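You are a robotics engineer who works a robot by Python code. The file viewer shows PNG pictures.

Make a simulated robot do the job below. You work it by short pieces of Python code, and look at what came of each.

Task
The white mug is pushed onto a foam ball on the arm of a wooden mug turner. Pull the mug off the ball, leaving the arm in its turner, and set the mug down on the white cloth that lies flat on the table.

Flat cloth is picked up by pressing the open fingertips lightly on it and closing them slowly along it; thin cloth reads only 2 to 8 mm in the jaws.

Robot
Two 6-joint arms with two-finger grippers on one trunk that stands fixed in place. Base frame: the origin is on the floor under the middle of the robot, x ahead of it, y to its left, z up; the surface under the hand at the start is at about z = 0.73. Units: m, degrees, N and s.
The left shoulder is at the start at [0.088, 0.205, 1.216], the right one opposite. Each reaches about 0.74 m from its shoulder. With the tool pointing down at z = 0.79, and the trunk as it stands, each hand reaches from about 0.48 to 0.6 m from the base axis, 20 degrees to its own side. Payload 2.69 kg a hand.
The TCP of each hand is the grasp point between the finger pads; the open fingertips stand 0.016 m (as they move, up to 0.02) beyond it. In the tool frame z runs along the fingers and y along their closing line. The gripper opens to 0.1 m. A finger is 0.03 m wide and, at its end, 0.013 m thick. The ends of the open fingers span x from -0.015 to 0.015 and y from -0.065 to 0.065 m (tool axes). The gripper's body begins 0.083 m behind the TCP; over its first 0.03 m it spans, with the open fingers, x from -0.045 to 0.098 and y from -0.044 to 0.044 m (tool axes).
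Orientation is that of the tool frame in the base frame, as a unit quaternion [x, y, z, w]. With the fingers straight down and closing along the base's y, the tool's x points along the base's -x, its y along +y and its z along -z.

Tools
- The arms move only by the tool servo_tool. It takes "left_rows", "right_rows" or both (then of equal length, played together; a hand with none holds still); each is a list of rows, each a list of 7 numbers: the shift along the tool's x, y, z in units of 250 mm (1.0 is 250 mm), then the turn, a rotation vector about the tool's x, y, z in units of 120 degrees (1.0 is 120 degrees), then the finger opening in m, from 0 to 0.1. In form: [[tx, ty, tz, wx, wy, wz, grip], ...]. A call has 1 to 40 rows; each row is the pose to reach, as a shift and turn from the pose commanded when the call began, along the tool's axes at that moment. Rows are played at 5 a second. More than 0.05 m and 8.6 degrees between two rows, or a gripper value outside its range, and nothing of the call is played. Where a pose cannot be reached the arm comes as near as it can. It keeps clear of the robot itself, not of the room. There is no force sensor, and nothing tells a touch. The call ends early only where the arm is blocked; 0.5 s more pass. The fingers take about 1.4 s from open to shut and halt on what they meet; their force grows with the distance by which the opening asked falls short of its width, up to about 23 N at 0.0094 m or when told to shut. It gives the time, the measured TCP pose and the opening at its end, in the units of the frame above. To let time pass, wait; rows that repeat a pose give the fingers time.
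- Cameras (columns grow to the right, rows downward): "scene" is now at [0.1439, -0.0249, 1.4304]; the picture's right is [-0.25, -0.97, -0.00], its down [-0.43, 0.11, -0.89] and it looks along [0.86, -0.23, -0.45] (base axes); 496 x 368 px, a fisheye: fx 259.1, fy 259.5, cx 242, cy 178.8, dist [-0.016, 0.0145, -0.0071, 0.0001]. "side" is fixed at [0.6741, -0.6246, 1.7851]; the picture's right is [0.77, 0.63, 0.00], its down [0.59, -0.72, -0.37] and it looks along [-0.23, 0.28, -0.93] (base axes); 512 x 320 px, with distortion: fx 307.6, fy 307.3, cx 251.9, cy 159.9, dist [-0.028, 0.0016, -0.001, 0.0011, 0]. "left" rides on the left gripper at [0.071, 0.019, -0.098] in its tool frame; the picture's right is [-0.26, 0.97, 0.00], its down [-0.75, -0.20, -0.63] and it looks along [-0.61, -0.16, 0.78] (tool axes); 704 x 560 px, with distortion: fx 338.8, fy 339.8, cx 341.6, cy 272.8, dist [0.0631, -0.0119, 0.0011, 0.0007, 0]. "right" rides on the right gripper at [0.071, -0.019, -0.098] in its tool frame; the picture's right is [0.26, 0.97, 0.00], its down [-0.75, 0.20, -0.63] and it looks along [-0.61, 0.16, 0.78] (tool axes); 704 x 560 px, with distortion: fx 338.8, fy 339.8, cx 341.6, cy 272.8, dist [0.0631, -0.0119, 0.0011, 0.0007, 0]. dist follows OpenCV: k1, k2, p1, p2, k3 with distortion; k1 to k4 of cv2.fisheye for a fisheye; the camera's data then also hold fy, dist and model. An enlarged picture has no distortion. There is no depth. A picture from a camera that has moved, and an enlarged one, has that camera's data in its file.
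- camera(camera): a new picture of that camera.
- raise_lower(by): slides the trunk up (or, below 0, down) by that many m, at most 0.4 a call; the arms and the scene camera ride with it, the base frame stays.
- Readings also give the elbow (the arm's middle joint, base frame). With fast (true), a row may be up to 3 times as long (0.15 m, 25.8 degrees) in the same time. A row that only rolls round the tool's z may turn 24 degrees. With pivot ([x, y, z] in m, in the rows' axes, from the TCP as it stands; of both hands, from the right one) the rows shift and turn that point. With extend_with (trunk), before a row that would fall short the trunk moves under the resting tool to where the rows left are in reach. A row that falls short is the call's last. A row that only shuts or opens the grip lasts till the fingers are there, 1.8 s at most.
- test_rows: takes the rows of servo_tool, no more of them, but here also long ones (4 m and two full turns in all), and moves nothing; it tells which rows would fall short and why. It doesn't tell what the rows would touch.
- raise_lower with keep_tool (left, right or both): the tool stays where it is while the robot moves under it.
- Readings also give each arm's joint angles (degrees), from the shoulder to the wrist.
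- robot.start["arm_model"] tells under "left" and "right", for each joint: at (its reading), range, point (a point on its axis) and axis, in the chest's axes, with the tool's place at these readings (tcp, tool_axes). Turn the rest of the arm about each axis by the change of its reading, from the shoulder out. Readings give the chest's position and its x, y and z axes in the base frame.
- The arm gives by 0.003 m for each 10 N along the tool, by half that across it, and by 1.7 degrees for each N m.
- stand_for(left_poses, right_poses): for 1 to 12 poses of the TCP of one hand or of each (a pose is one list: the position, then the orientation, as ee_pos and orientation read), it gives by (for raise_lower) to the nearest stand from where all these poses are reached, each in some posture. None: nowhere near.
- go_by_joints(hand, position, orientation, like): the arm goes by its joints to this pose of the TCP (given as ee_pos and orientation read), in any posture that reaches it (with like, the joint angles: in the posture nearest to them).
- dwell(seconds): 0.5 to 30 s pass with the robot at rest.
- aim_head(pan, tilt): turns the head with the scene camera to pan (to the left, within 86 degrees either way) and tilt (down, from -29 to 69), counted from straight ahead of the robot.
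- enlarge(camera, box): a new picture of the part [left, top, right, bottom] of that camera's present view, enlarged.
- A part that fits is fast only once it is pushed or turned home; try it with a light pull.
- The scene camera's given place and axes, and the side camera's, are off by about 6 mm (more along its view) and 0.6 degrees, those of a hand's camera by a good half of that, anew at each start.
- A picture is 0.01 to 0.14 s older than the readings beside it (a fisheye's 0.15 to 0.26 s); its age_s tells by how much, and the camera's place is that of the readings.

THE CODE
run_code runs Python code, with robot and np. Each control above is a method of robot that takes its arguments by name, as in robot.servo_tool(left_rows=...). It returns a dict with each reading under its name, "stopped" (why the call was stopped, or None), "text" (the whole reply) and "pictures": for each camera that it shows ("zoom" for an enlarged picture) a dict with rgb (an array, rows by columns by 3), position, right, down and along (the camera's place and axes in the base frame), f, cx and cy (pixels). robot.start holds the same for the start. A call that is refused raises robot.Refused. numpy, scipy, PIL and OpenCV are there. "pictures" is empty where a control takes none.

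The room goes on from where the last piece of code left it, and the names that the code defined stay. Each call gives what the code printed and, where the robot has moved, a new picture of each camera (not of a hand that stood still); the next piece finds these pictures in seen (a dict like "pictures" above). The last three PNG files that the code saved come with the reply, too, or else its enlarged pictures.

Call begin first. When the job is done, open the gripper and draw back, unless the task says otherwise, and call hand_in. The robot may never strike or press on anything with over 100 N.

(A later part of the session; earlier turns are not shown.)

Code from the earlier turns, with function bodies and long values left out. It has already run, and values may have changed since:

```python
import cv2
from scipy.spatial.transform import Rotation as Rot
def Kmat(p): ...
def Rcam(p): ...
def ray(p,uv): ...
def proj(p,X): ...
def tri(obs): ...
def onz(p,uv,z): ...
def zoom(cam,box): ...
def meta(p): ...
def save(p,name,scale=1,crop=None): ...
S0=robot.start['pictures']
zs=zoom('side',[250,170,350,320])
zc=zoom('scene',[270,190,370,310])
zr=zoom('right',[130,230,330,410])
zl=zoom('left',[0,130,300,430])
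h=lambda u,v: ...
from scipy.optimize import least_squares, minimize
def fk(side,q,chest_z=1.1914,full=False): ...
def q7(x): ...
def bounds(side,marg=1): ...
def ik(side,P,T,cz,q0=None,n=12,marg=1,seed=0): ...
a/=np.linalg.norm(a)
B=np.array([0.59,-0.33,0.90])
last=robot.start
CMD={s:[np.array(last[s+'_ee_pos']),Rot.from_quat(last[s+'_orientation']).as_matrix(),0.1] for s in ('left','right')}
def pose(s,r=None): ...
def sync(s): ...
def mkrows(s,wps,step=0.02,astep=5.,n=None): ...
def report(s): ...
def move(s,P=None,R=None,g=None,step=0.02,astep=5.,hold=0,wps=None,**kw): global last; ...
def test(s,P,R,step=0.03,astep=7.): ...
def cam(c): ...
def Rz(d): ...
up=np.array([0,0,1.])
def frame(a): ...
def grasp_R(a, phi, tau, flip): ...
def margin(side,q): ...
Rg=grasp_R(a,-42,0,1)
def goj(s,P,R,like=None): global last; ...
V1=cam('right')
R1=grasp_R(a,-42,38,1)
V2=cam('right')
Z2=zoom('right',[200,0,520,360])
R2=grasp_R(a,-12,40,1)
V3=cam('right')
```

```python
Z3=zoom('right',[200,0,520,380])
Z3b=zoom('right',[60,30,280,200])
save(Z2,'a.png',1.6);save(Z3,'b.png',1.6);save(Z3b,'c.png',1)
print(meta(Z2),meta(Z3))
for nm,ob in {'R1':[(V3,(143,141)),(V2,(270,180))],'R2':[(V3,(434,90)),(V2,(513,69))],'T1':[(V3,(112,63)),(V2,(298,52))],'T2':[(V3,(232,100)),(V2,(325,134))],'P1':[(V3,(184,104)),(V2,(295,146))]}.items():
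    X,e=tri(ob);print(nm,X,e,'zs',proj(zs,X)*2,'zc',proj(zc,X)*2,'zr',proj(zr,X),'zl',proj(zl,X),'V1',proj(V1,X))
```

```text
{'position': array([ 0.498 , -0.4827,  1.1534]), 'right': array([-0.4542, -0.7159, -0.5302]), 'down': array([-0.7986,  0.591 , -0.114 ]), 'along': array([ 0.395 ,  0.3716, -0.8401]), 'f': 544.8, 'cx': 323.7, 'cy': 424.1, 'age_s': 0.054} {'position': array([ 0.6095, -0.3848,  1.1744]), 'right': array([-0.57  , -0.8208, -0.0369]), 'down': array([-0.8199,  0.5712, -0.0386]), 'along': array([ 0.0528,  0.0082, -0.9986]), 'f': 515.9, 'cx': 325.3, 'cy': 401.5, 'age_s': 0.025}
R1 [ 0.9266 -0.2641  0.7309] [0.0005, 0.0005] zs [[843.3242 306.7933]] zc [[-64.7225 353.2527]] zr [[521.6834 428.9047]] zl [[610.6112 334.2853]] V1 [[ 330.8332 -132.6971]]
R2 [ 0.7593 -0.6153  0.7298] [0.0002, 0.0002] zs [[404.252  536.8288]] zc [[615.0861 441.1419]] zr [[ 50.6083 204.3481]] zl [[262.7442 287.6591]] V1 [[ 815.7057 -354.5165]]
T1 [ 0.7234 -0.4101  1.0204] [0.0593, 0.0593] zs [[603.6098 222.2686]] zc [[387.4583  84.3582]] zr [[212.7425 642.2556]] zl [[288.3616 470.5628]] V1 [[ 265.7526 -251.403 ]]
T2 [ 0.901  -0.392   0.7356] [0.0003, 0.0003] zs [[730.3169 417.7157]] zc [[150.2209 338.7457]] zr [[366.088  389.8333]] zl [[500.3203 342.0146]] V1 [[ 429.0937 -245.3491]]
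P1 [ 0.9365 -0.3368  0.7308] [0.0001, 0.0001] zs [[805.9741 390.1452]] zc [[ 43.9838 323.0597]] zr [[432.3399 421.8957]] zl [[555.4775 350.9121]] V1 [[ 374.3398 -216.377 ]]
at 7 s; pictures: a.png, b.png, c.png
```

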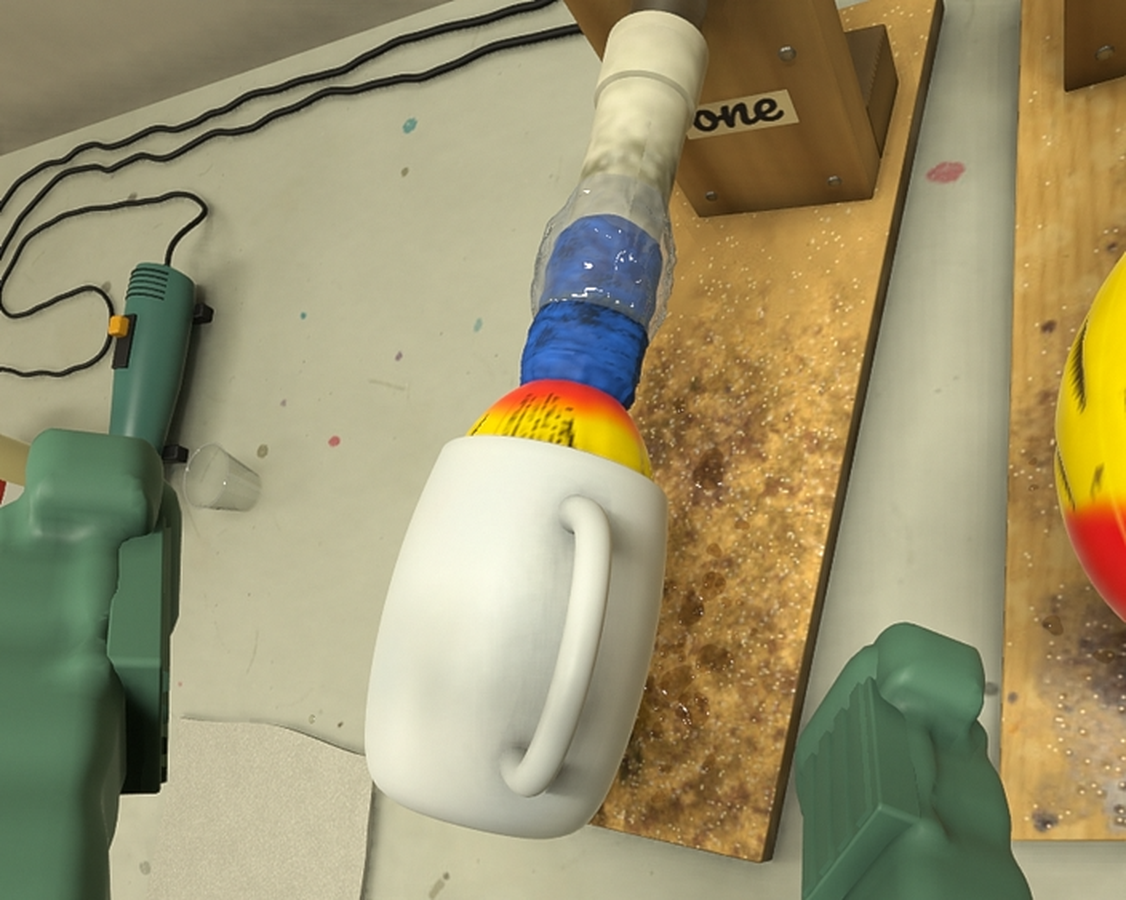

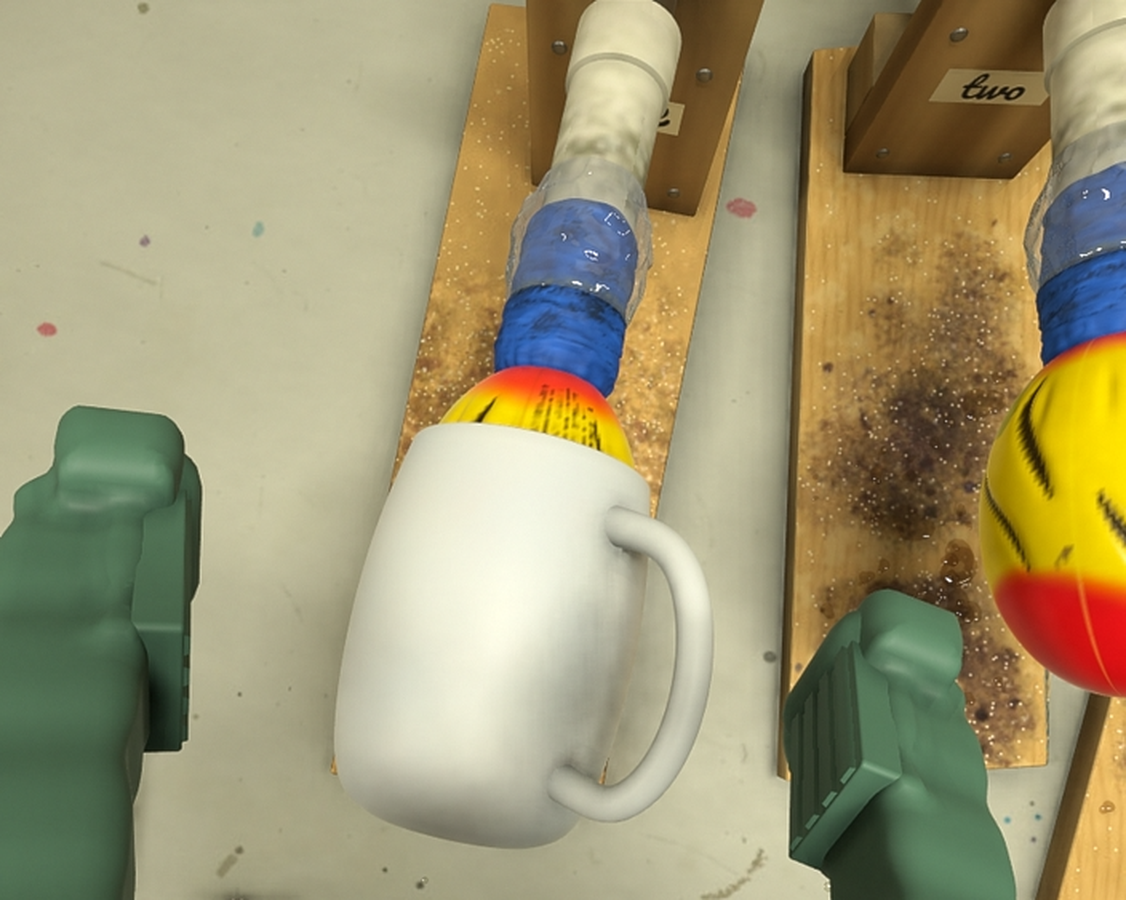

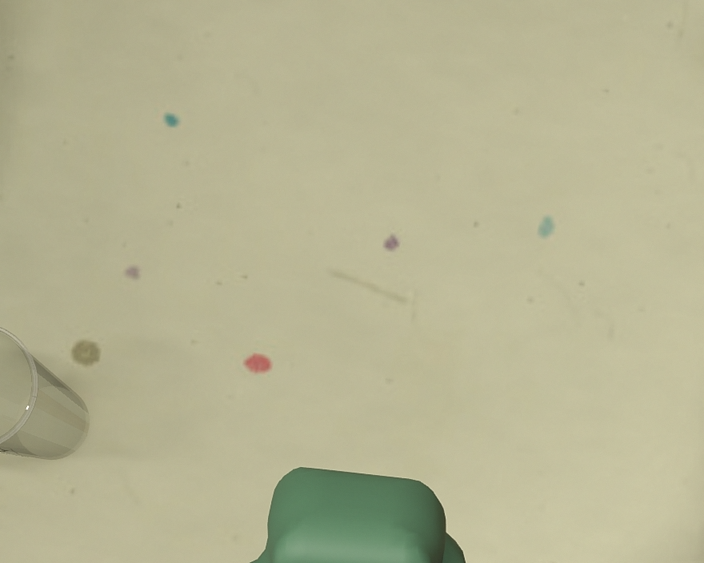

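```python
sc=lambda k:(lambda u,v:((u+.5)/k-.5,(v+.5)/k-.5))
s16=sc(1.6);s2=sc(2);s1=sc(1);s15=sc(1.5)
OBS=[('right',Z2,s16,dict(R1=(334,441),R2=(945,172),T2=(478,325),P1=(399,356),T1=(303,316),T0=(409,125),BR=(763,860),SL=(834,182),SM=(787,53),PC=(872,199),G=(991,690))),
('right',Z3,s16,dict(R1=(47,329),R2=(741,208),T2=(258,229),P1=(144,241),SL=(673,193),SM=(703,75),PC=(694,214),G=(769,657))),
('right',Z3b,s1,dict(T1=(171,120))),
('right',V3,s15,dict(CAP=(325,597),CB=(46,431))),
('right',V2,s15,dict(CAP=(456,571),CA=(398,643))),
('right',V1,s1,dict(CAP=(357,177),CA=(322,210),BR=(499,161))),
('right',S0['right'],s1,dict(CAP=(355,289),CA=(413,289),CB=(333,322))),
('left',S0['left'],s1,dict(CAP=(305,158),CA=(377,120),CB=(319,222))),
('side',S0['side'],s1,dict(CAP=(317.3,162.5),CA=(330,138))),
('side',zs,s2,dict(R1=(861,322),R2=(417,554),T2=(749,438),P1=(824,406),T1=(968,442),G=(309,235),CB=(689,79))),
('scene',zc,s2,dict(R2=(600,440),T2=(135,340),P1=(31,322),T0=(95,175),G=(634,815),SM=(559,269),BR=(410,877),BL=(101,747))),
('scene',S0['scene'],s1,dict(CAP=(248,306.5),CA=(212,322))),
('right',zr,s1,dict(R1=(516,440),P1=(427,433),T1=(468,505),T0=(302,507),BR=(449,53),BL=(587,202))),
('left',zl,s1,dict(R1=(603,337),P1=(548,352),T1=(608,398),T2=(494,343),T0=(518,433),G=(232,86),BR=(343,47),BL=(503,121))),
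]
names=sorted({k for o in OBS for k in o[3]});cams=['right','left','side','scene']
def corr(p,d):
    q=dict(p);R=Rcam(p);R2=R@Rot.from_rotvec(d[3:]).as_matrix()
    q['position']=np.array(p['position'])+R@d[:3];q['right'],q['down'],q['along']=R2.T;return q
X0={n:tri([(o[1],o[2](*o[3][n])) for o in OBS if n in o[3]])[0] for n in names}
def resid(x,show=False):
    D={c:x[6*i:6*i+6] for i,c in enumerate(cams)};X={n:x[24+3*i:27+3*i] for i,n in enumerate(names)};r=[]
    for c,p,s,ob in OBS:
        q=corr(p,D[c]);uv=proj(q,[X[n] for n in ob]);e=(uv-np.array([s(*v) for v in ob.values()]))/p['f']/0.0025
        r+=list(e.ravel())
        if show: print(c,dict(zip(ob,np.linalg.norm(e,axis=1).round(1))))
    for c in cams:
        k=0.55 if c in('left','right') else 1
        r+=list(D[c][:3]/(0.004*k))+list(D[c][3:]/(np.radians(0.45)*k))
    zt=np.array([X[n][2] for n in ('R1','R2','T0','T1','T2','P1','G')]);r+=list((zt-zt.mean())/0.0005)
    return np.array(r)
s=least_squares(resid,np.r_[np.zeros(24),np.concatenate([X0[n] for n in names])],loss='soft_l1',x_scale=0.01)
resid(s.x,True)
DC={c:s.x[6*i:6*i+6] for i,c in enumerate(cams)};XP={n:s.x[24+3*i:27+3*i] for i,n in enumerate(names)}
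for c in cams: print(c,DC[c][:3],np.degrees(DC[c][3:]))
for n in names: print(n,XP[n])
```

```text
right {'R1': np.float64(0.5), 'R2': np.float64(0.1), 'T2': np.float64(0.3), 'P1': np.float64(0.3), 'T1': np.float64(0.5), 'T0': np.float64(0.8), 'BR': np.float64(0.6), 'SL': np.float64(0.2), 'SM': np.float64(0.1), 'PC': np.float64(0.7), 'G': np.float64(0.5)}
right {'R1': np.float64(0.3), 'R2': np.float64(0.4), 'T2': np.float64(0.1), 'P1': np.float64(0.1), 'SL': np.float64(0.2), 'SM': np.float64(0.1), 'PC': np.float64(0.7), 'G': np.float64(0.3)}
right {'T1': np.float64(0.3)}
right {'CAP': np.float64(0.6), 'CB': np.float64(177.7)}
right {'CAP': np.float64(1.0), 'CA': np.float64(0.5)}
right {'CAP': np.float64(0.8), 'CA': np.float64(1.9), 'BR': np.float64(1.2)}
right {'CAP': np.float64(1.4), 'CA': np.float64(0.9), 'CB': np.float64(0.6)}
left {'CAP': np.float64(0.2), 'CA': np.float64(0.1), 'CB': np.float64(1.9)}
side {'CAP': np.float64(0.4), 'CA': np.float64(0.7)}
side {'R1': np.float64(0.5), 'R2': np.float64(0.4), 'T2': np.float64(0.3), 'P1': np.float64(0.3), 'T1': np.float64(0.3), 'G': np.float64(0.5), 'CB': np.float64(2.4)}
scene {'R2': np.float64(0.1), 'T2': np.float64(0.2), 'P1': np.float64(0.3), 'T0': np.float64(0.4), 'G': np.float64(0.2), 'SM': np.float64(0.1), 'BR': np.float64(0.4), 'BL': np.float64(1.3)}
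scene {'CAP': np.float64(1.0), 'CA': np.float64(0.9)}
right {'R1': np.float64(0.1), 'P1': np.float64(0.0), 'T1': np.float64(0.1), 'T0': np.float64(0.1), 'BR': np.float64(0.6), 'BL': np.float64(0.4)}
left {'R1': np.float64(0.3), 'P1': np.float64(0.4), 'T1': np.float64(0.7), 'T2': np.float64(0.2), 'T0': np.float64(0.5), 'G': np.float64(0.4), 'BR': np.float64(1.1), 'BL': np.float64(0.5)}
right [-0.0001 -0.0045 -0.0006] [ 0.1827  0.0699 -0.115 ]
left [ 0.0018  0.0007 -0.0017] [-0.0588  0.5855 -0.1775]
side [-0.0008 -0.0005  0.0023] [ 0.0594 -0.3167  0.0168]
scene [ 0.0014  0.0006 -0.0031] [ 0.1304  0.2272 -0.3609]
BL [ 0.6386 -0.265   0.7443]
BR [ 0.5435 -0.3674  0.7443]
CA [ 0.5765 -0.0514  0.7314]
CAP [ 0.5978 -0.1704  0.7489]
CB [ 0.7281 -0.186   0.7254]
G [ 0.5551 -0.49    0.7277]
P1 [ 0.9452 -0.3393  0.7278]
PC [ 0.7696 -0.5874  0.7483]
R1 [ 0.9357 -0.2661  0.7278]
R2 [ 0.7658 -0.6204  0.7278]
SL [ 0.7786 -0.5773  0.7658]
SM [ 0.779  -0.5779  0.8471]
T0 [ 1.0858 -0.4352  0.7278]
T1 [ 1.0434 -0.2925  0.7278]
T2 [ 0.913  -0.3957  0.7278]
at 7 s; pictures: none, as the robot has not moved
```

```python
del OBS[3][3]['CB']
s=least_squares(resid,s.x,loss='soft_l1',x_scale=0.01)
DC={c:s.x[6*i:6*i+6] for i,c in enumerate(cams)};XP={n:s.x[24+3*i:27+3*i] for i,n in enumerate(names)}
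for c in cams: print(c,DC[c][:3],np.degrees(DC[c][3:]))
for n in ('BL','BR','CA','CB','CAP','G'): print(n,XP[n])
cr=lambda p,c='right':corr(p,DC[c])
from scipy.interpolate import PchipInterpolator
SIL=[(cr(Z2),s16,[(443,446),(430,478),(415,520),(398,572),(380,640),(369,700),(365,750),(371,780),(395,804),(450,826),(530,838),(575,830),(600,806),(625,750),(645,680),(657,610),(665,545),(666,497),(470,436),(550,445),(620,467),(655,482)]),
(cr(Z3),s16,[(413,438),(395,478),(372,535),(352,605),(338,680),(335,740),(342,785),(370,812),(440,837),(520,848),(560,838),(610,757),(630,675),(645,590),(649,485),(445,423),(520,430),(590,450),(630,468)]),
(cr(zr),s1,[(300,272),(350,255),(410,247),(450,258),(478,295),(488,340),(478,380),(445,410),(380,438),(320,453),(270,458),(240,447)]),
(cr(zs,'side'),s2,[(448,60),(470,47),(510,44),(545,58),(562,95),(570,150),(571,215),(445,225)]),
(cr(zc,'scene'),s2,[(375,297),(335,322),(290,375),(255,430),(237,490),(250,555),(300,598),(360,613),(410,598),(450,555),(475,510)]),
(cr(zl,'left'),s1,[(240,300),(238,262),(255,200),(280,168),(320,151),(360,158),(390,185)])]
PIPE=[(cr(Z2),s16,[(594,105),(582,170),(686,135),(673,180)]),(cr(Z3),s16,[(566,95),(553,155),(662,110),(648,165)]),(cr(zs,'side'),s2,[(505,420),(555,420)])]
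def axis_of(x): 
    return x[:3],np.array([np.cos(x[4])*np.cos(x[3]),np.cos(x[4])*np.sin(x[3]),np.sin(x[4])])
FR=np.array([0,0.03,0.1,0.25,0.5,0.75,1.0])
def prof(x,n=120):
    t=np.linspace(0,1,n)**1.5;return t*x[5],PchipInterpolator(FR,x[6:13])(t)
def rays(L): 
    o=[ray(p,s_(*uv)) for p,s_,pts in L for uv in pts];return np.array([k[0] for k in o]),np.array([k[1] for k in o])
O,Vv=rays(SIL);Op,Vp=rays(PIPE)
def sd(x,O,Vv):
    b,ax=axis_of(x);ss,rr=prof(x)
    t0=((b+0.05*ax-O)*Vv).sum(1);t=t0[:,None]+np.linspace(-0.08,0.08,161)[None]
    Pp=O[:,None]+t[...,None]*Vv[:,None]-b;sa=Pp@ax;ra=np.linalg.norm(Pp-sa[...,None]*ax,axis=2)
    ps=np.r_[np.zeros(20),ss,np.full(30,x[5])];pr=np.r_[np.linspace(0,rr[0],20),rr,np.linspace(rr[-1],0,30)]
    dr=np.gradient(rr,ss);d=(ra-np.interp(sa,ss,rr))/np.sqrt(1+np.interp(sa,ss,dr)**2)
    d=np.maximum(np.maximum(d,-sa),sa-x[5])
    return d.min(1)
def rs(x):
    b,ax=axis_of(x);n=np.cross(Vp,ax);n/=np.linalg.norm(n,axis=1)[:,None]
    return np.r_[sd(x,O,Vv),np.abs(((Op-b)*n).sum(1))-x[13],0.02*(x[6:13]-x0[6:13])]/0.001
x0=np.r_[B,np.radians(-46),-0.03,0.115,0.025,0.032,0.039,0.043,0.044,0.042,0.039,0.017]
f=least_squares(rs,x0,loss='soft_l1',x_scale=np.r_[[0.01]*3,0.05,0.05,[0.01]*9],diff_step=None)
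MX=f.x;print(MX,np.degrees(MX[3:5]),np.abs(f.fun).mean());print(f.fun.round(1))
Bm,am=axis_of(MX);print(Bm,am)
for nm,ob in {'foot base':[(cr(Z2),s16(515,765)),(cr(Z3),s16(562,785))],'foot rim':[(cr(Z2),s16(574,513)),(cr(Z3),s16(618,526))],'top':[(cr(Z2),s16(580,640)),(cr(Z3),s16(693,650))]}.items():
    X,e=tri(ob);l,u=frame(am);d=X-Bm;print(nm,X,e,'s',d@am,'r',np.hypot(d@l,d@u),'phi',np.degrees(np.arctan2(d@l,d@u)))
```

```text
right [-0.0003 -0.0051 -0.0008] [ 0.1268  0.0788 -0.0753]
left [ 0.0017  0.0004 -0.0012] [-0.072   0.5475 -0.2156]
side [-0.0009 -0.0006  0.0019] [ 0.0652 -0.3438 -0.0114]
scene [ 0.0015  0.0007 -0.0026] [ 0.1372  0.2391 -0.3748]
BL [ 0.6382 -0.2652  0.7449]
BR [ 0.5435 -0.3676  0.7446]
CA [ 0.5763 -0.052   0.7323]
CB [ 0.7217 -0.187   0.7305]
CAP [ 0.5978 -0.1708  0.7494]
G [ 0.5551 -0.4901  0.7283]
[ 0.5928 -0.3321  0.8976 -0.8255 -0.0228  0.123   0.0286  0.0364  0.0411
  0.0459  0.0476  0.0457  0.0409  0.0167] [-47.2955  -1.3076] 0.5571227534303073
[ 0.2 -0.3 -0.8 -1.  -0.8 -0.5  0.9  0.9  0.6  0.8  0.1 -0.7  0.4 -0.1
 -0.2 -0.5 -0.4 -0.3  0.2 -0.1 -0.3  0.3 -0.2 -0.1  0.5  0.2  0.  -0.4
 -0.3 -0.1  0.   0.2  0.2  1.2  0.4  1.   0.4  0.1 -0.1 -0.1  0.2  1.8
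  0.6 -0.7 -0.4 -0.3 -0.1  0.4  0.3  0.1  0.5  0.4  0.8 -4.4 -0.1 -0.2
  0.4  1.7  1.4  1.6 -0.3 -0.4 -1.5 -2.8 -1.9 -0.5  1.5  0.8  0.1  0.3
 -0.6 -0.6 -0.4  0.4  0.1 -0.9  0.4  1.4 -0.7  0.7 -0.6  0.5 -0.3 -0.
 -0.3  0.7  0.1 -1.7  0.3  0.1  0.1  0.   0.1  0.1  0.1  0. ]
[ 0.5928 -0.3321  0.8976] [ 0.678  -0.7347 -0.0228]
foot base [ 0.5858 -0.3723  0.9309] [0.0002, 0.0002] s 0.024046999734380813 r 0.046849092811553576 phi -43.74650570535619
foot rim [ 0.6393 -0.4299  0.9292] [0.0001, 0.0001] s 0.10266391397495932 r 0.04674268363938739 phi -43.47204074700534
top [ 0.596  -0.4206  0.9539] [0.0029, 0.0029] s 0.06593412001745796 r 0.08168811940308776 phi -44.94091369011537
at 7 s; pictures: none, as the robot has not moved
```

```python
l,u=frame(am);ph=np.radians(-43.6);hd=np.cos(ph)*u+np.sin(ph)*l;hn=np.cross(am,hd)
def onplane(p,uv,P0,n):
    o,v=ray(p,uv);return o+v*((P0-o)@n)/(v@n)
for uv in [(618,526),(650,535),(678,562),(693,610),(693,670),(683,725),(658,775),(625,802),(590,802),(562,785)]:
    X=onplane(cr(Z3),s16(*uv),Bm,hn)-Bm;print(uv,round(X@am,4),round(X@hd,4))
print('left cam')
for uv in [(268,216),(230,216),(200,235),(187,262),(195,282),(215,291),(241,291)]:
    X=onplane(cr(zl,'left'),uv,Bm,hn)-Bm;print(uv,round(X@am,4),round(X@hd,4))
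Pt,Rt=pose('right')
ZF=zoom('right',[420,230,580,400]);ZG=zoom('right',[90,160,260,340])
save(ZF,'a.png',1.3);save(ZG,'b.png',1.3)
for uv in [(855,642),(866,772),(794,852),(787,705)]:
    print(Rt.T@(onplane(cr(Z3),s16(*uv),Pt+0.05*Rt[:,1],Rt[:,1])-Pt), Rt.T@(onplane(Z3,s16(*uv),Pt+0.05*Rt[:,1],Rt[:,1])-Pt))
zz=zoom('side',[255,110,345,215]);save(zz,'c.png',2)
```

```text
(618, 526) 0.1026 0.0466
(650, 535) 0.0999 0.0598
(678, 562) 0.0923 0.072
(693, 610) 0.0793 0.0804
(693, 670) 0.0634 0.0845
(683, 725) 0.0488 0.085
(658, 775) 0.0345 0.0805
(625, 802) 0.025 0.0715
(590, 802) 0.0219 0.0591
(562, 785) 0.0239 0.047
left cam
(268, 216) 0.0234 0.0436
(230, 216) 0.0196 0.0663
(200, 235) 0.0342 0.0803
(187, 262) 0.0587 0.084
(195, 282) 0.0808 0.0768
(215, 291) 0.0948 0.0631
(241, 291) 0.1005 0.046
[0.0123 0.05   0.0031] [ 0.0089  0.05   -0.0016]
[ 0.0035  0.05   -0.016 ] [ 0.0003  0.05   -0.0203]
[-0.0179  0.05   -0.0143] [-0.0208  0.05   -0.0187]
[-0.0075  0.05    0.0092] [-0.0105  0.05    0.0044]
at 7 s; pictures: a.png, b.png, c.png
```

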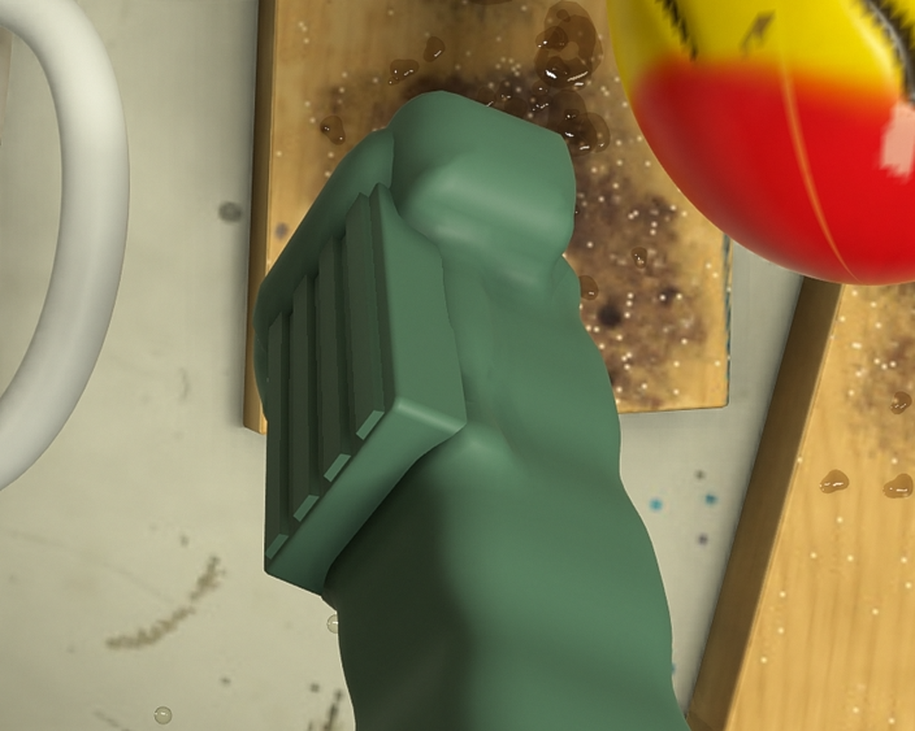

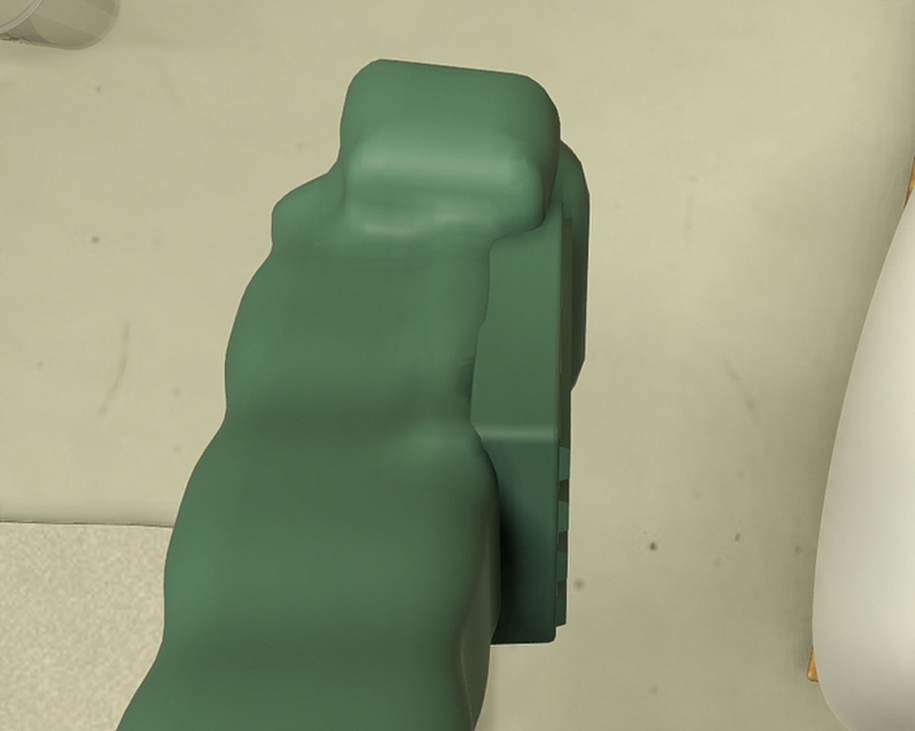

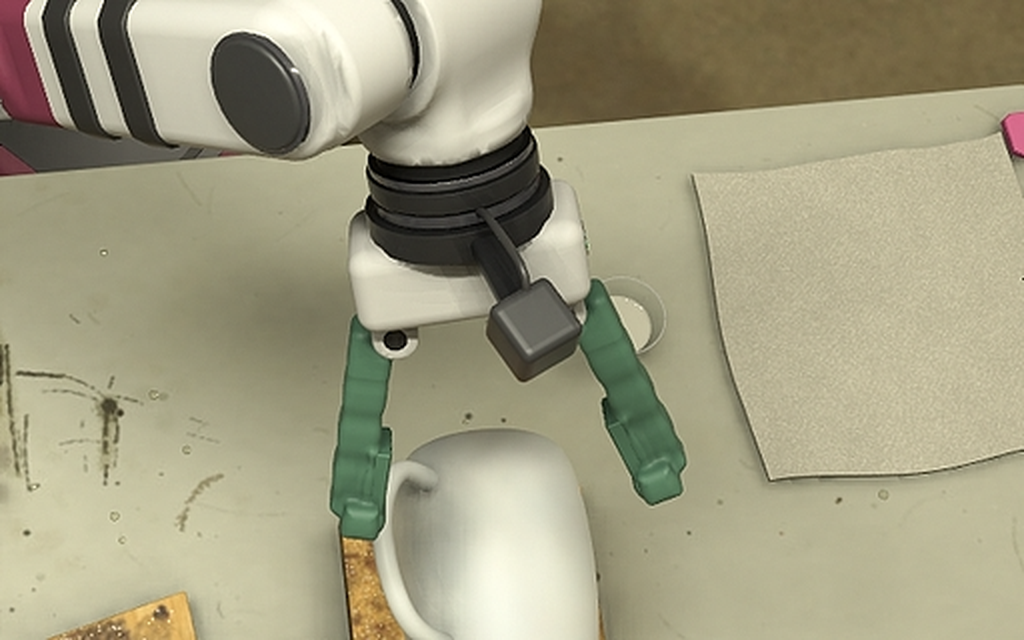

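```python
ims=[];ims2=[];FING={}
for g in (0.1,0.08,0.045,0.0):
    move('right',g=g,hold=2)
    p=cam('right');FING[g]=(p,pose('right'));ims.append(p['rgb'][130:560])
    ims2.append(zoom('side',[262,140,342,205])['rgb'])
move('right',g=0.1,hold=2)
save(np.vstack([np.hstack(ims[:2]),np.hstack(ims[2:])]),'a.png')
save(np.vstack([np.hstack(ims2[:2]),np.hstack(ims2[2:])]),'b.png',1.3)
```

```text
right P [ 0.6198 -0.3863  1.0512] err [-0.0002 -0.0013  0.0012] aerr [ 0.1   0.15 -0.01] w 0.1 q [49.4, 42.9, 0.0, 78.3, -161.8, 94.0, 48.3] elb [0.2994, -0.3763, 1.0921] cz 1.1917 stopped None
right P [ 0.6201 -0.3864  1.0509] err [ 0.0001 -0.0014  0.0009] aerr [ 0.1   0.15 -0.01] w 0.0801 q [49.4, 42.9, 0.0, 78.2, -161.8, 93.9, 48.2] elb [0.2994, -0.3763, 1.0921] cz 1.1917 stopped None
right P [ 0.6198 -0.3858  1.0511] err [-0.0002 -0.0008  0.0011] aerr [-0.    0.19 -0.05] w 0.0447 q [49.4, 42.9, 0.0, 78.4, -161.8, 94.0, 48.3] elb [0.2994, -0.3763, 1.0921] cz 1.1917 stopped None
right P [ 0.6208 -0.387   1.0521] err [ 0.0008 -0.002   0.0021] aerr [-0.    0.19 -0.05] w 0.0001 q [49.5, 42.9, 0.0, 78.1, -161.8, 94.0, 48.2] elb [0.2988, -0.3707, 1.0937] cz 1.1917 stopped None
right P [ 0.6192 -0.3861  1.0509] err [-0.0008 -0.0011  0.0009] aerr [-0.    0.19 -0.05] w 0.0997 q [49.4, 42.9, 0.0, 78.1, -161.8, 94.0, 48.2] elb [0.2988, -0.3707, 1.0937] cz 1.1917 stopped None
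at 15 s; pictures: scene, side, a.png, b.png
```

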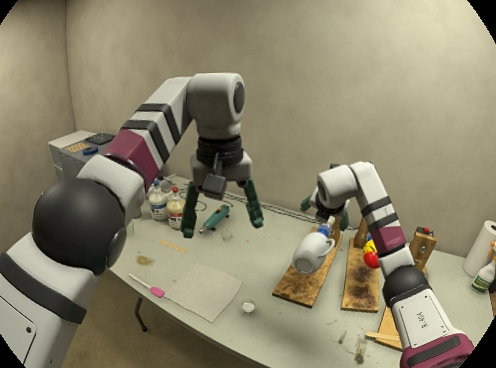

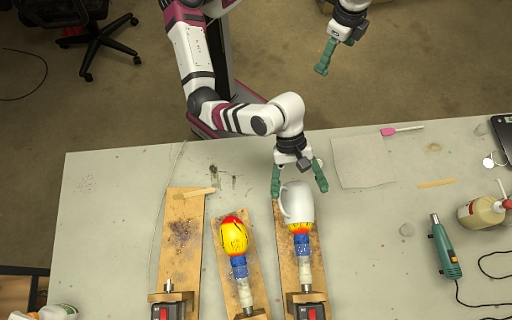

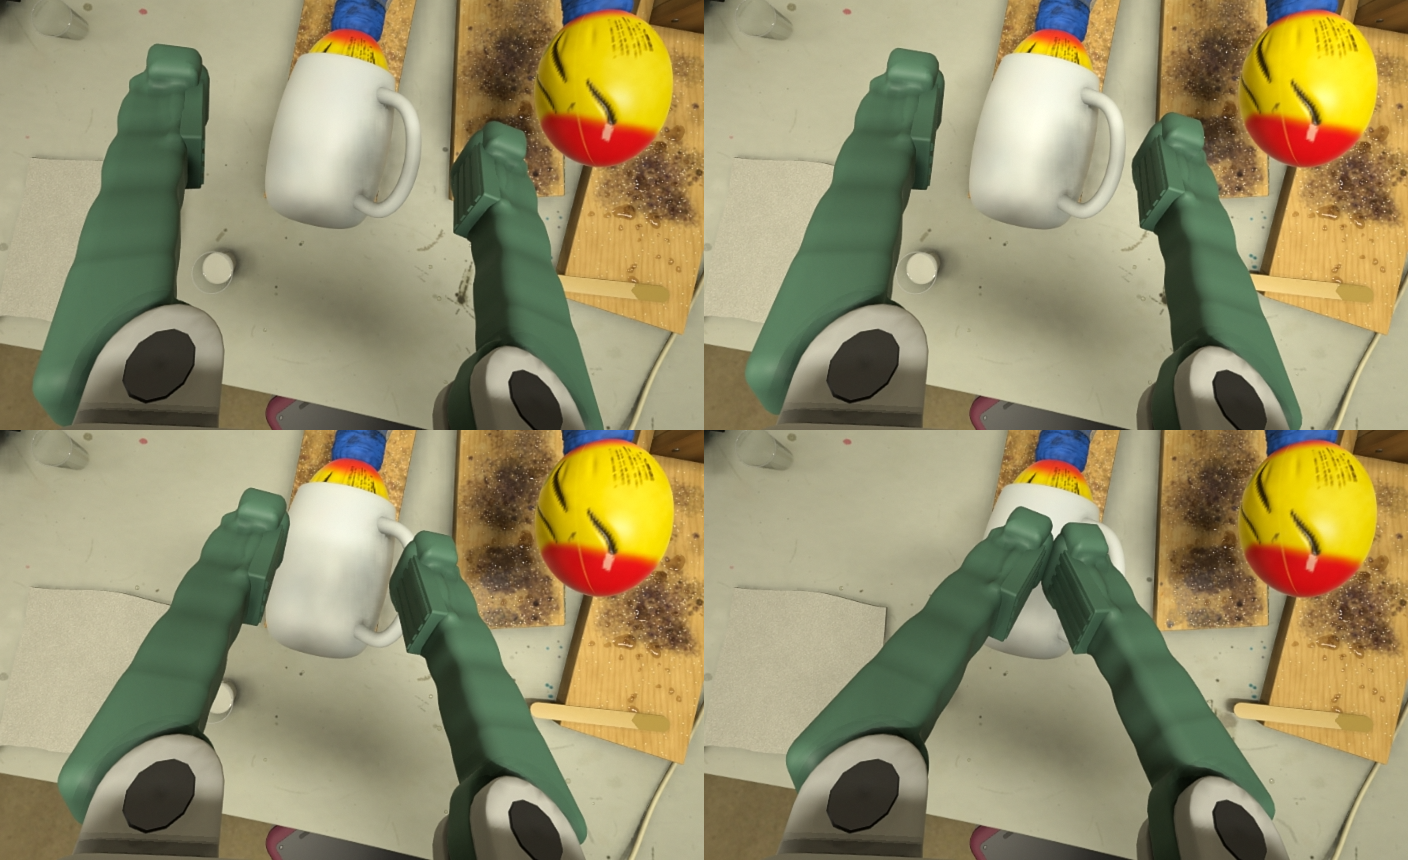

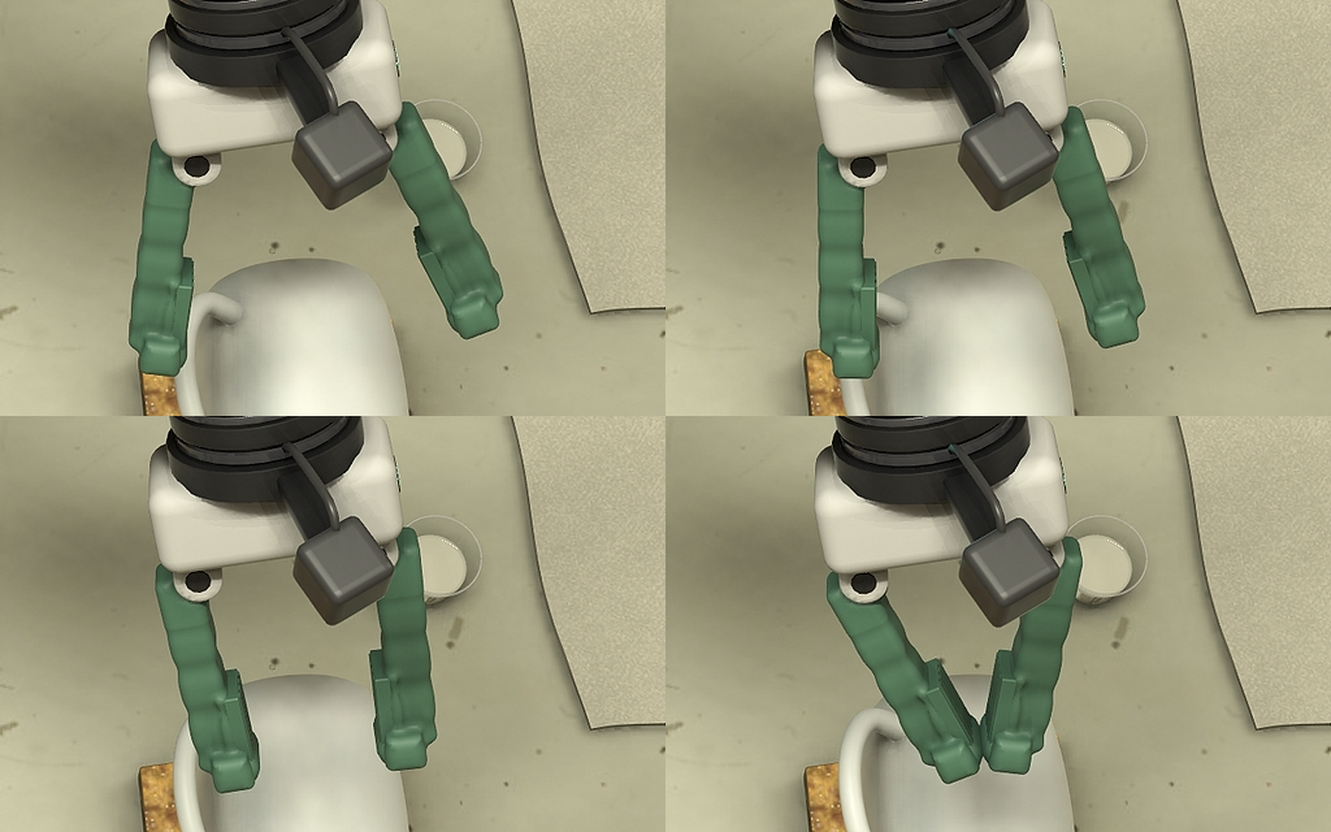

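```python
def Rhp(head,pitch,roll=0):
    h_,p_=np.radians(head),np.radians(pitch)
    z=np.array([np.cos(p_)*np.cos(h_),np.cos(p_)*np.sin(h_),np.sin(p_)]);y=np.cross(z,up);y/=np.linalg.norm(y);x=np.cross(y,z)
    return np.array([x,y,z]).T@Rz(roll)
sg=0.066
Rg=grasp_R(am,-43.6,0,1);Pg=Bm+sg*am-0.011*Rg[:,2]
print(Pg,Rg)
for cz in (0.9,1.0,1.05,1.1,1.15,1.19):
    print(cz)
    for nm,P,R,q0 in [('pre',Pg-0.07*Rg[:,2],Rg,[55,48,0,27,-105,80,16]),('grasp',Pg,Rg,[55,48,0,27,-105,80,16]),('pulled',Pg-0.11*am,Rg,[55,48,0,27,-105,80,16]),('set',np.array([0.70,-0.06,0.797]),Rhp(15,0),[30,10,0,60,-60,30,0])]:
        o=ik('right',P,R,cz,q0=q0);print('  ',nm,round(o[0][0],4),o[0][1].round(0),'elb',fk('right',o[0][1],cz,True)[2][3].round(2))
for cz in (1.19,1.08):
  print([(round(e,4),q.round(0)) for e,q in ik('left',np.array([0.62,-0.04,cz-0.07]),Rhp(-58,-10),cz,n=6)])
```

```text
[ 0.6321 -0.3859  0.9041] [[ 0.678  -0.5428  0.4956]
 [-0.7347 -0.4796  0.4799]
 [-0.0228 -0.6894 -0.724 ]]
0.9
   pre 0.013 [  93.   61.    0.    3. -125.   97.   17.] elb [ 0.29 -0.39  1.02]
   grasp 0.0089 [  88.   55.    0.    3. -122.   90.   17.] elb [ 0.32 -0.37  0.99]
   pulled 0.0 [  61.   58.    0.   65. -101.  100.   57.] elb [ 0.29 -0.41  0.89]
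   set 0.0012 [  44.    6.    0.   74. -163.   26.   -6.] elb [ 0.3  -0.21  0.71]
1.0
   pre 0.0 [  72.   59.    0.   17. -111.   95.   18.] elb [ 0.3  -0.4   1.03]
   grasp 0.0 [  71.   52.    0.   12. -113.   86.   15.] elb [ 0.32 -0.38  1.01]
   pulled 0.0 [ 44.  55.   0.  72. -99.  89.  54.] elb [ 0.26 -0.42  0.92]
   set 0.002 [  39.  -11.    0.   57.  -26.   -4. -160.] elb [ 0.26 -0.13  0.79]
1.05
   pre 0.0 [  62.   58.    0.   23. -106.   91.   18.] elb [ 0.29 -0.41  1.04]
   grasp 0.0 [  65.   50.    0.   14. -109.   82.   12.] elb [ 0.32 -0.38  1.03]
   pulled 0.0 [  38.   53.    0.   73. -101.   84.   50.] elb [ 0.25 -0.42  0.94]
   set 0.02 [  39.   -0.    0.   48. -163.   -3.  -13.] elb [ 0.28 -0.19  0.84]
1.1
   pre 0.0 [  56.   55.    0.   24. -103.   86.   15.] elb [ 0.29 -0.41  1.06]
   grasp 0.0 [  63.   47.    0.    6. -108.   77.    5.] elb [ 0.32 -0.37  1.07]
   pulled 0.0 [  33.   49.    0.   71. -102.   79.   45.] elb [ 0.24 -0.41  0.97]
   set 0.0298 [  43.   -1.    0.   30. -163.  -16.  -13.] elb [ 0.29 -0.18  0.91]
1.15
   pre 0.0 [  52.   52.    0.   21. -102.   82.   10.] elb [ 0.29 -0.4   1.09]
   grasp 0.0053 [  59.   45.    0.    3. -104.   71.   -1.] elb [ 0.32 -0.37  1.1 ]
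   pulled 0.0 [  29.   46.    0.   68. -104.   74.   40.] elb [ 0.23 -0.4   0.99]
   set 0.0445 [  47.   -2.    0.   14. -163.  -26.  -11.] elb [ 0.3  -0.17  0.97]
1.19
   pre 0.0 [  52.   50.    0.   13. -101.   78.    2.] elb [ 0.29 -0.4   1.12]
   grasp 0.0123 [  55.   42.    0.    3. -102.   67.   -4.] elb [ 0.32 -0.36  1.11]
   pulled 0.0 [  27.   42.    0.   64. -105.   71.   34.] elb [ 0.22 -0.39  1.02]
   set 0.0623 [  46.   -2.    0.   12. -163.  -26.  -11.] elb [ 0.3  -0.17  1.01]
[(np.float64(0.0), array([ 50.,  -4.,   0.,  92.,  46., -68., 154.])), (np.float64(0.0), array([  51.,    6.,    0.,   67., -113.,   56.,  -49.])), (np.float64(0.0723), array([ 91.,  10.,   0.,   3.,  96., -65.,  98.])), (np.float64(0.0977), array([  54.,   -5.,    0.,  100.,   36.,  -82., -171.]))]
[(np.float64(0.0), array([ 50.,  -4.,   0.,  92.,  46., -68., 154.])), (np.float64(0.0), array([  51.,    6.,    0.,   67., -113.,   56.,  -49.])), (np.float64(0.0723), array([ 91.,  10.,   0.,   3.,  96., -65.,  98.])), (np.float64(0.0977), array([  54.,   -5.,    0.,  100.,   36.,  -82., -171.]))]
at 15 s; pictures: none, as the robot has not moved
```

```python
for phi,tau in ((-46,2),(-46,4),(-48,3)):
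    R=grasp_R(am,phi,tau,1);P=Bm+sg*am-0.011*R[:,2]
    print(phi,tau,[(cz,ik('right',P,R,cz,q0=[55,48,0,27,-105,80,16])[0][1].round(0).tolist()) for cz in (1.0,1.06)])
for cz in (0.92,0.97,1.02):
    for head in (-5,10,25,40):
        o=ik('right',np.array([0.70,-0.06,0.797]),Rhp(head,2),cz,n=6)
        print(cz,head,[(q.round(0).astype(int).tolist(),fk('right',q,cz,True)[2][3].round(2).tolist()) for e,q in o if e<0.002])
goj('left',[0.62,-0.04,1.12],Rhp(-58,-10),like=[51,6,0,67,-113,56,-49])
```

```text
-46 2 [(1.0, [64.0, 53.0, 0.0, 24.0, -107.0, 85.0, 21.0]), (1.06, [58.0, 50.0, 0.0, 24.0, -104.0, 80.0, 16.0])]
-46 4 [(1.0, [61.0, 53.0, 0.0, 30.0, -107.0, 84.0, 24.0]), (1.06, [55.0, 50.0, 0.0, 30.0, -104.0, 78.0, 20.0])]
-48 3 [(1.0, [61.0, 53.0, 0.0, 28.0, -104.0, 83.0, 23.0]), (1.06, [55.0, 50.0, 0.0, 28.0, -102.0, 78.0, 18.0])]
0.92 -5 [([43, -7, 0, 80, 140, 35, 32], [0.28, -0.15, 0.72]), ([45, -13, 0, 54, -86, -26, -102], [0.28, -0.12, 0.73])]
0.92 10 [([42, -13, 0, 66, -36, -16, -151], [0.27, -0.12, 0.72])]
0.92 25 [([43, 5, 0, 59, -108, 17, -63], [0.29, -0.21, 0.73])]
0.92 40 [([47, 8, 0, 48, -80, 33, -87], [0.31, -0.22, 0.75]), ([45, 5, 0, 77, 57, -37, 140], [0.3, -0.21, 0.73])]
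0.97 -5 [([40, -9, 0, 74, 130, 28, 43], [0.27, -0.14, 0.77]), ([43, -11, 0, 46, -106, -24, -77], [0.28, -0.13, 0.78])]
0.97 10 [([39, -3, 0, 53, -113, -3, -66], [0.27, -0.17, 0.76])]
0.97 25 [([40, -1, 0, 51, -74, 14, -103], [0.28, -0.18, 0.77]), ([39, -6, 0, 74, 30, -22, 151], [0.27, -0.16, 0.76])]
0.97 40 [([43, 5, 0, 70, 69, -34, 126], [0.29, -0.21, 0.78]), ([46, 5, 0, 39, -67, 34, -106], [0.31, -0.2, 0.79])]
1.02 -5 [([44, -8, 0, 34, -126, -28, -54], [0.28, -0.14, 0.83]), ([40, -10, 0, 65, 111, 24, 62], [0.27, -0.14, 0.81])]
1.02 10 [([39, 0, 0, 51, -163, -4, -13], [0.28, -0.19, 0.81])]
1.02 25 [([38, -5, 0, 67, 48, -16, 133], [0.27, -0.17, 0.81]), ([41, -5, 0, 42, -44, 16, -136], [0.28, -0.16, 0.82])]
1.02 40 [([49, 3, 0, 24, -51, 38, -126], [0.31, -0.19, 0.85]), ([44, 6, 0, 58, 87, -32, 105], [0.3, -0.21, 0.83])]
Traceback (most recent call last):
  File "code17", line 9, in <module>
    goj('left',[0.62,-0.04,1.12],Rhp(-58,-10),like=[51,6,0,67,-113,56,-49])
    ~~~^^^^^^^^^^^^^^^^^^^^^^^^^^^^^^^^^^^^^^^^^^^^^^^^^^^^^^^^^^^^^^^^^^^^
  File "code8", line 5, in goj
    last=robot.go_by_joints(hand=s,position=[float(x) for x in P],orientation=[float(x) for x in Rot.from_matrix(R).as_quat()],**kw)
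Refused: it found no way there; nothing moved
at 15 s; pictures: scene, side
```

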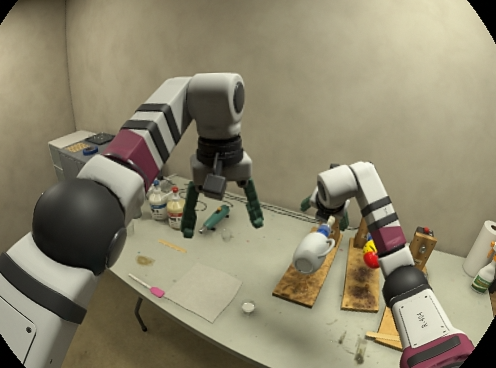

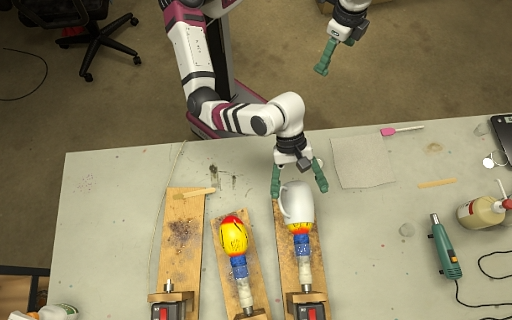

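```python
def jpath(s,q1,n=12,cz=None):
    q0=np.array(last[s+'_joint angles']);cz=cz or last['chest position'][2]
    return [fk(s,q0+(np.array(q1)-q0)*t,cz)+(CMD[s][2],) for t in np.linspace(0,1,n+1)[1:]]
def orth(R): return Rot.from_matrix(R).as_matrix()
w=[(p,orth(R),g) for p,R,g in jpath('left',[51,6,0,67,-113,56,-49],20)]
for p,R,g in w[::2]: print(p,R[:,2])
rows=mkrows('left',w,0.04,8);print(len(rows))
print(robot.test_rows(left_rows=rows)['text'])
```

```text
[ 0.5042 -0.0952  1.1661] [ 0.0167 -0.0737 -0.9971]
[ 0.5261 -0.1063  1.1522] [ 0.0529 -0.2195 -0.9742]
[ 0.5459 -0.1145  1.141 ] [ 0.0918 -0.3586 -0.929 ]
[ 0.5638 -0.1192  1.1325] [ 0.1351 -0.486  -0.8635]
[ 0.5797 -0.1196  1.1263] [ 0.1835 -0.5976 -0.7805]
[ 0.5934 -0.1156  1.1221] [ 0.2375 -0.6901 -0.6836]
[ 0.6046 -0.1068  1.1193] [ 0.2964 -0.7613 -0.5766]
[ 0.6131 -0.0934  1.1176] [ 0.3593 -0.81   -0.4635]
[ 0.6185 -0.0756  1.1166] [ 0.4245 -0.8358 -0.3481]
[ 0.6205 -0.0537  1.1159] [ 0.4904 -0.8395 -0.2339]
20
every row is in reach
at 15 s; pictures: scene, side
```

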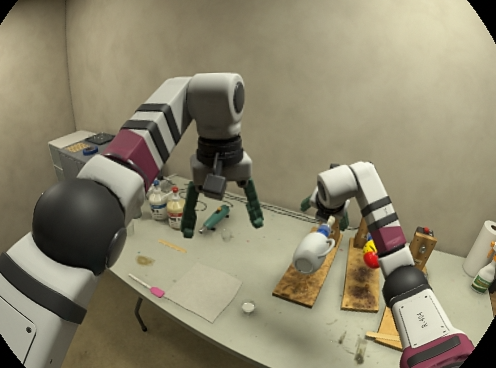

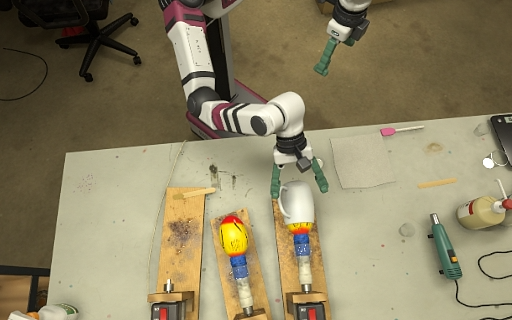

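```python
move('left',wps=w,step=0.04,astep=8)
move('right',[0.56,-0.43,1.06],grasp_R(am,-40,25,1))
Rg=grasp_R(am,-46,3,1);Pg=Bm+sg*am-0.011*Rg[:,2]
def trunk(by,keep=None):
    global last
    z0=last['chest position'][2]
    last=robot.raise_lower(by=by,**({'keep_tool':keep} if keep else {}))
    dz=last['chest position'][2]-z0
    for s in ('left','right'):
        if keep not in (s,'both'): CMD[s][0]=CMD[s][0]+[0,0,dz]
        report(s)
trunk(-0.13,'right')
print(test('right',Pg-0.12*Rg[:,2],Rg))
```

```text
left P [ 0.6208 -0.0427  1.1155] err [ 0.0006 -0.0012 -0.0002] aerr [-0.07  0.09  0.21] w 0.0998 q [51.0, 5.9, 0.0, 67.0, -113.2, 55.8, -48.7] elb [0.3207, 0.2041, 1.0332] cz 1.1917 stopped None
right P [ 0.5609 -0.4317  1.0601] err [ 0.0009 -0.0017  0.0001] aerr [-0.22  0.04 -0.02] w 0.0997 q [30.0, 66.7, 0.0, 76.2, -108.0, 68.6, 52.8] elb [0.1937, -0.4651, 1.1161] cz 1.1917 stopped None
left P [ 0.6219 -0.0428  0.9856] err [ 0.0017 -0.0013 -0.0009] aerr [-0.12  0.03  0.03] w 0.0998 q [51.1, 5.9, 0.0, 66.9, -113.1, 55.8, -48.9] elb [0.3206, 0.2015, 0.905] cz 1.0625 stopped None
right P [ 0.5608 -0.4274  1.0608] err [0.0008 0.0026 0.0008] aerr [-0.26  0.19 -0.03] w 0.0997 q [50.9, 70.9, 0.0, 69.3, -109.0, 86.5, 53.2] elb [0.2365, -0.455, 1.0542] cz 1.0625 stopped None
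every row is in reach
at 24 s; pictures: scene, right, left, side
```

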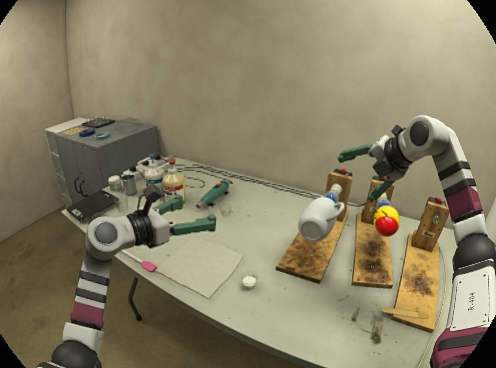

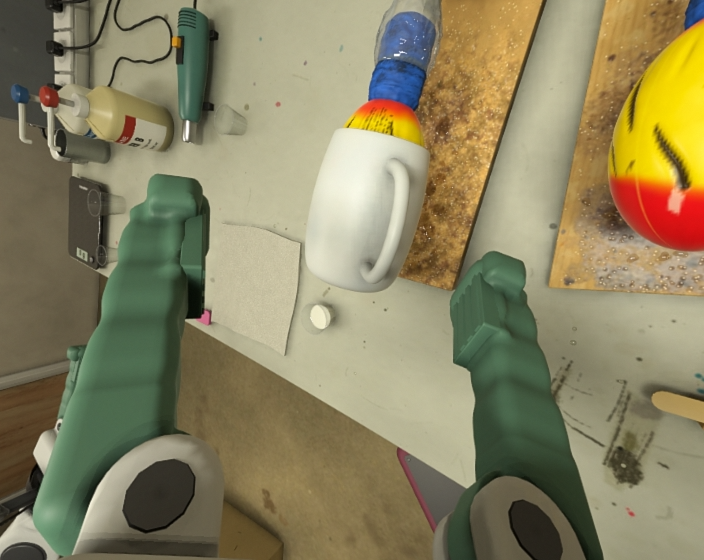

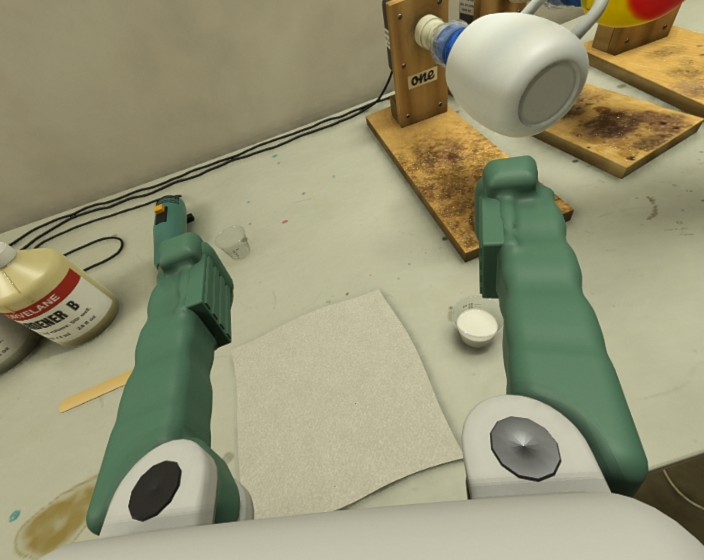

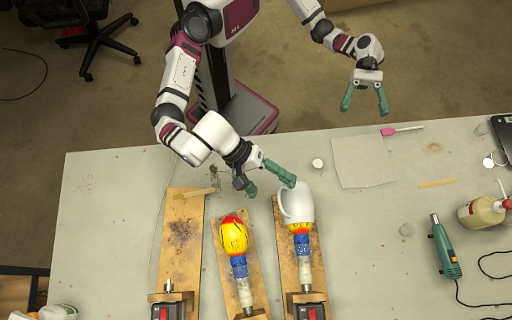

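```python
sync('right')
move('left',[0.66,-0.05,1.02],Rhp(-72,-2))
move('right',Pg-0.09*Rg[:,2],Rg)
def mugpts(Bm,am,hd=None):
    ss,rr=prof(MX,30);l,u=frame(am);th=np.linspace(0,2*np.pi,72)
    return np.array([Bm+s_*am+r_*(np.cos(t)*l+np.sin(t)*u) for s_,r_ in zip(ss,rr) for t in th])
def overlay(p,c,Bm,am,name,k=1.5,extra=None):
    q=cr(p,c);im=cv2.resize(p['rgb'],None,fx=k,fy=k,interpolation=cv2.INTER_CUBIC)
    uv=(proj(q,mugpts(Bm,am))+.5)*k-.5
    hull=cv2.convexHull((uv*16).astype(np.int32));cv2.polylines(im,[hull],True,(255,0,0),1,cv2.LINE_AA,4)
    if extra is not None:
        for e in (proj(q,extra)+.5)*k-.5: cv2.circle(im,(int(e[0]),int(e[1])),2,(0,0,255),-1)
    save(im,name)
V4=cam('right');L4=cam('left')
overlay(V4,'right',Bm,am,'a.png');overlay(L4,'left',Bm,am,'b.png')
```

```text
left P [ 0.6593 -0.052   1.0186] err [-0.0007 -0.002  -0.0014] aerr [-0.17 -0.17 -0.1 ] w 0.0998 q [71.3, 7.0, 0.0, 21.1, -78.4, 62.3, -89.4] elb [0.3649, 0.1809, 0.9981] cz 1.0625 stopped None
right P [ 0.5822 -0.4293  0.9649] err [ 0.0005 -0.0022 -0.0014] aerr [ 0.47 -0.07  0.03] w 0.0997 q [52.3, 60.7, 0.0, 36.2, -96.9, 87.7, 23.3] elb [0.2672, -0.4319, 1.021] cz 1.0625 stopped None
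at 27 s; pictures: scene, right, left, side, a.png, b.png
```

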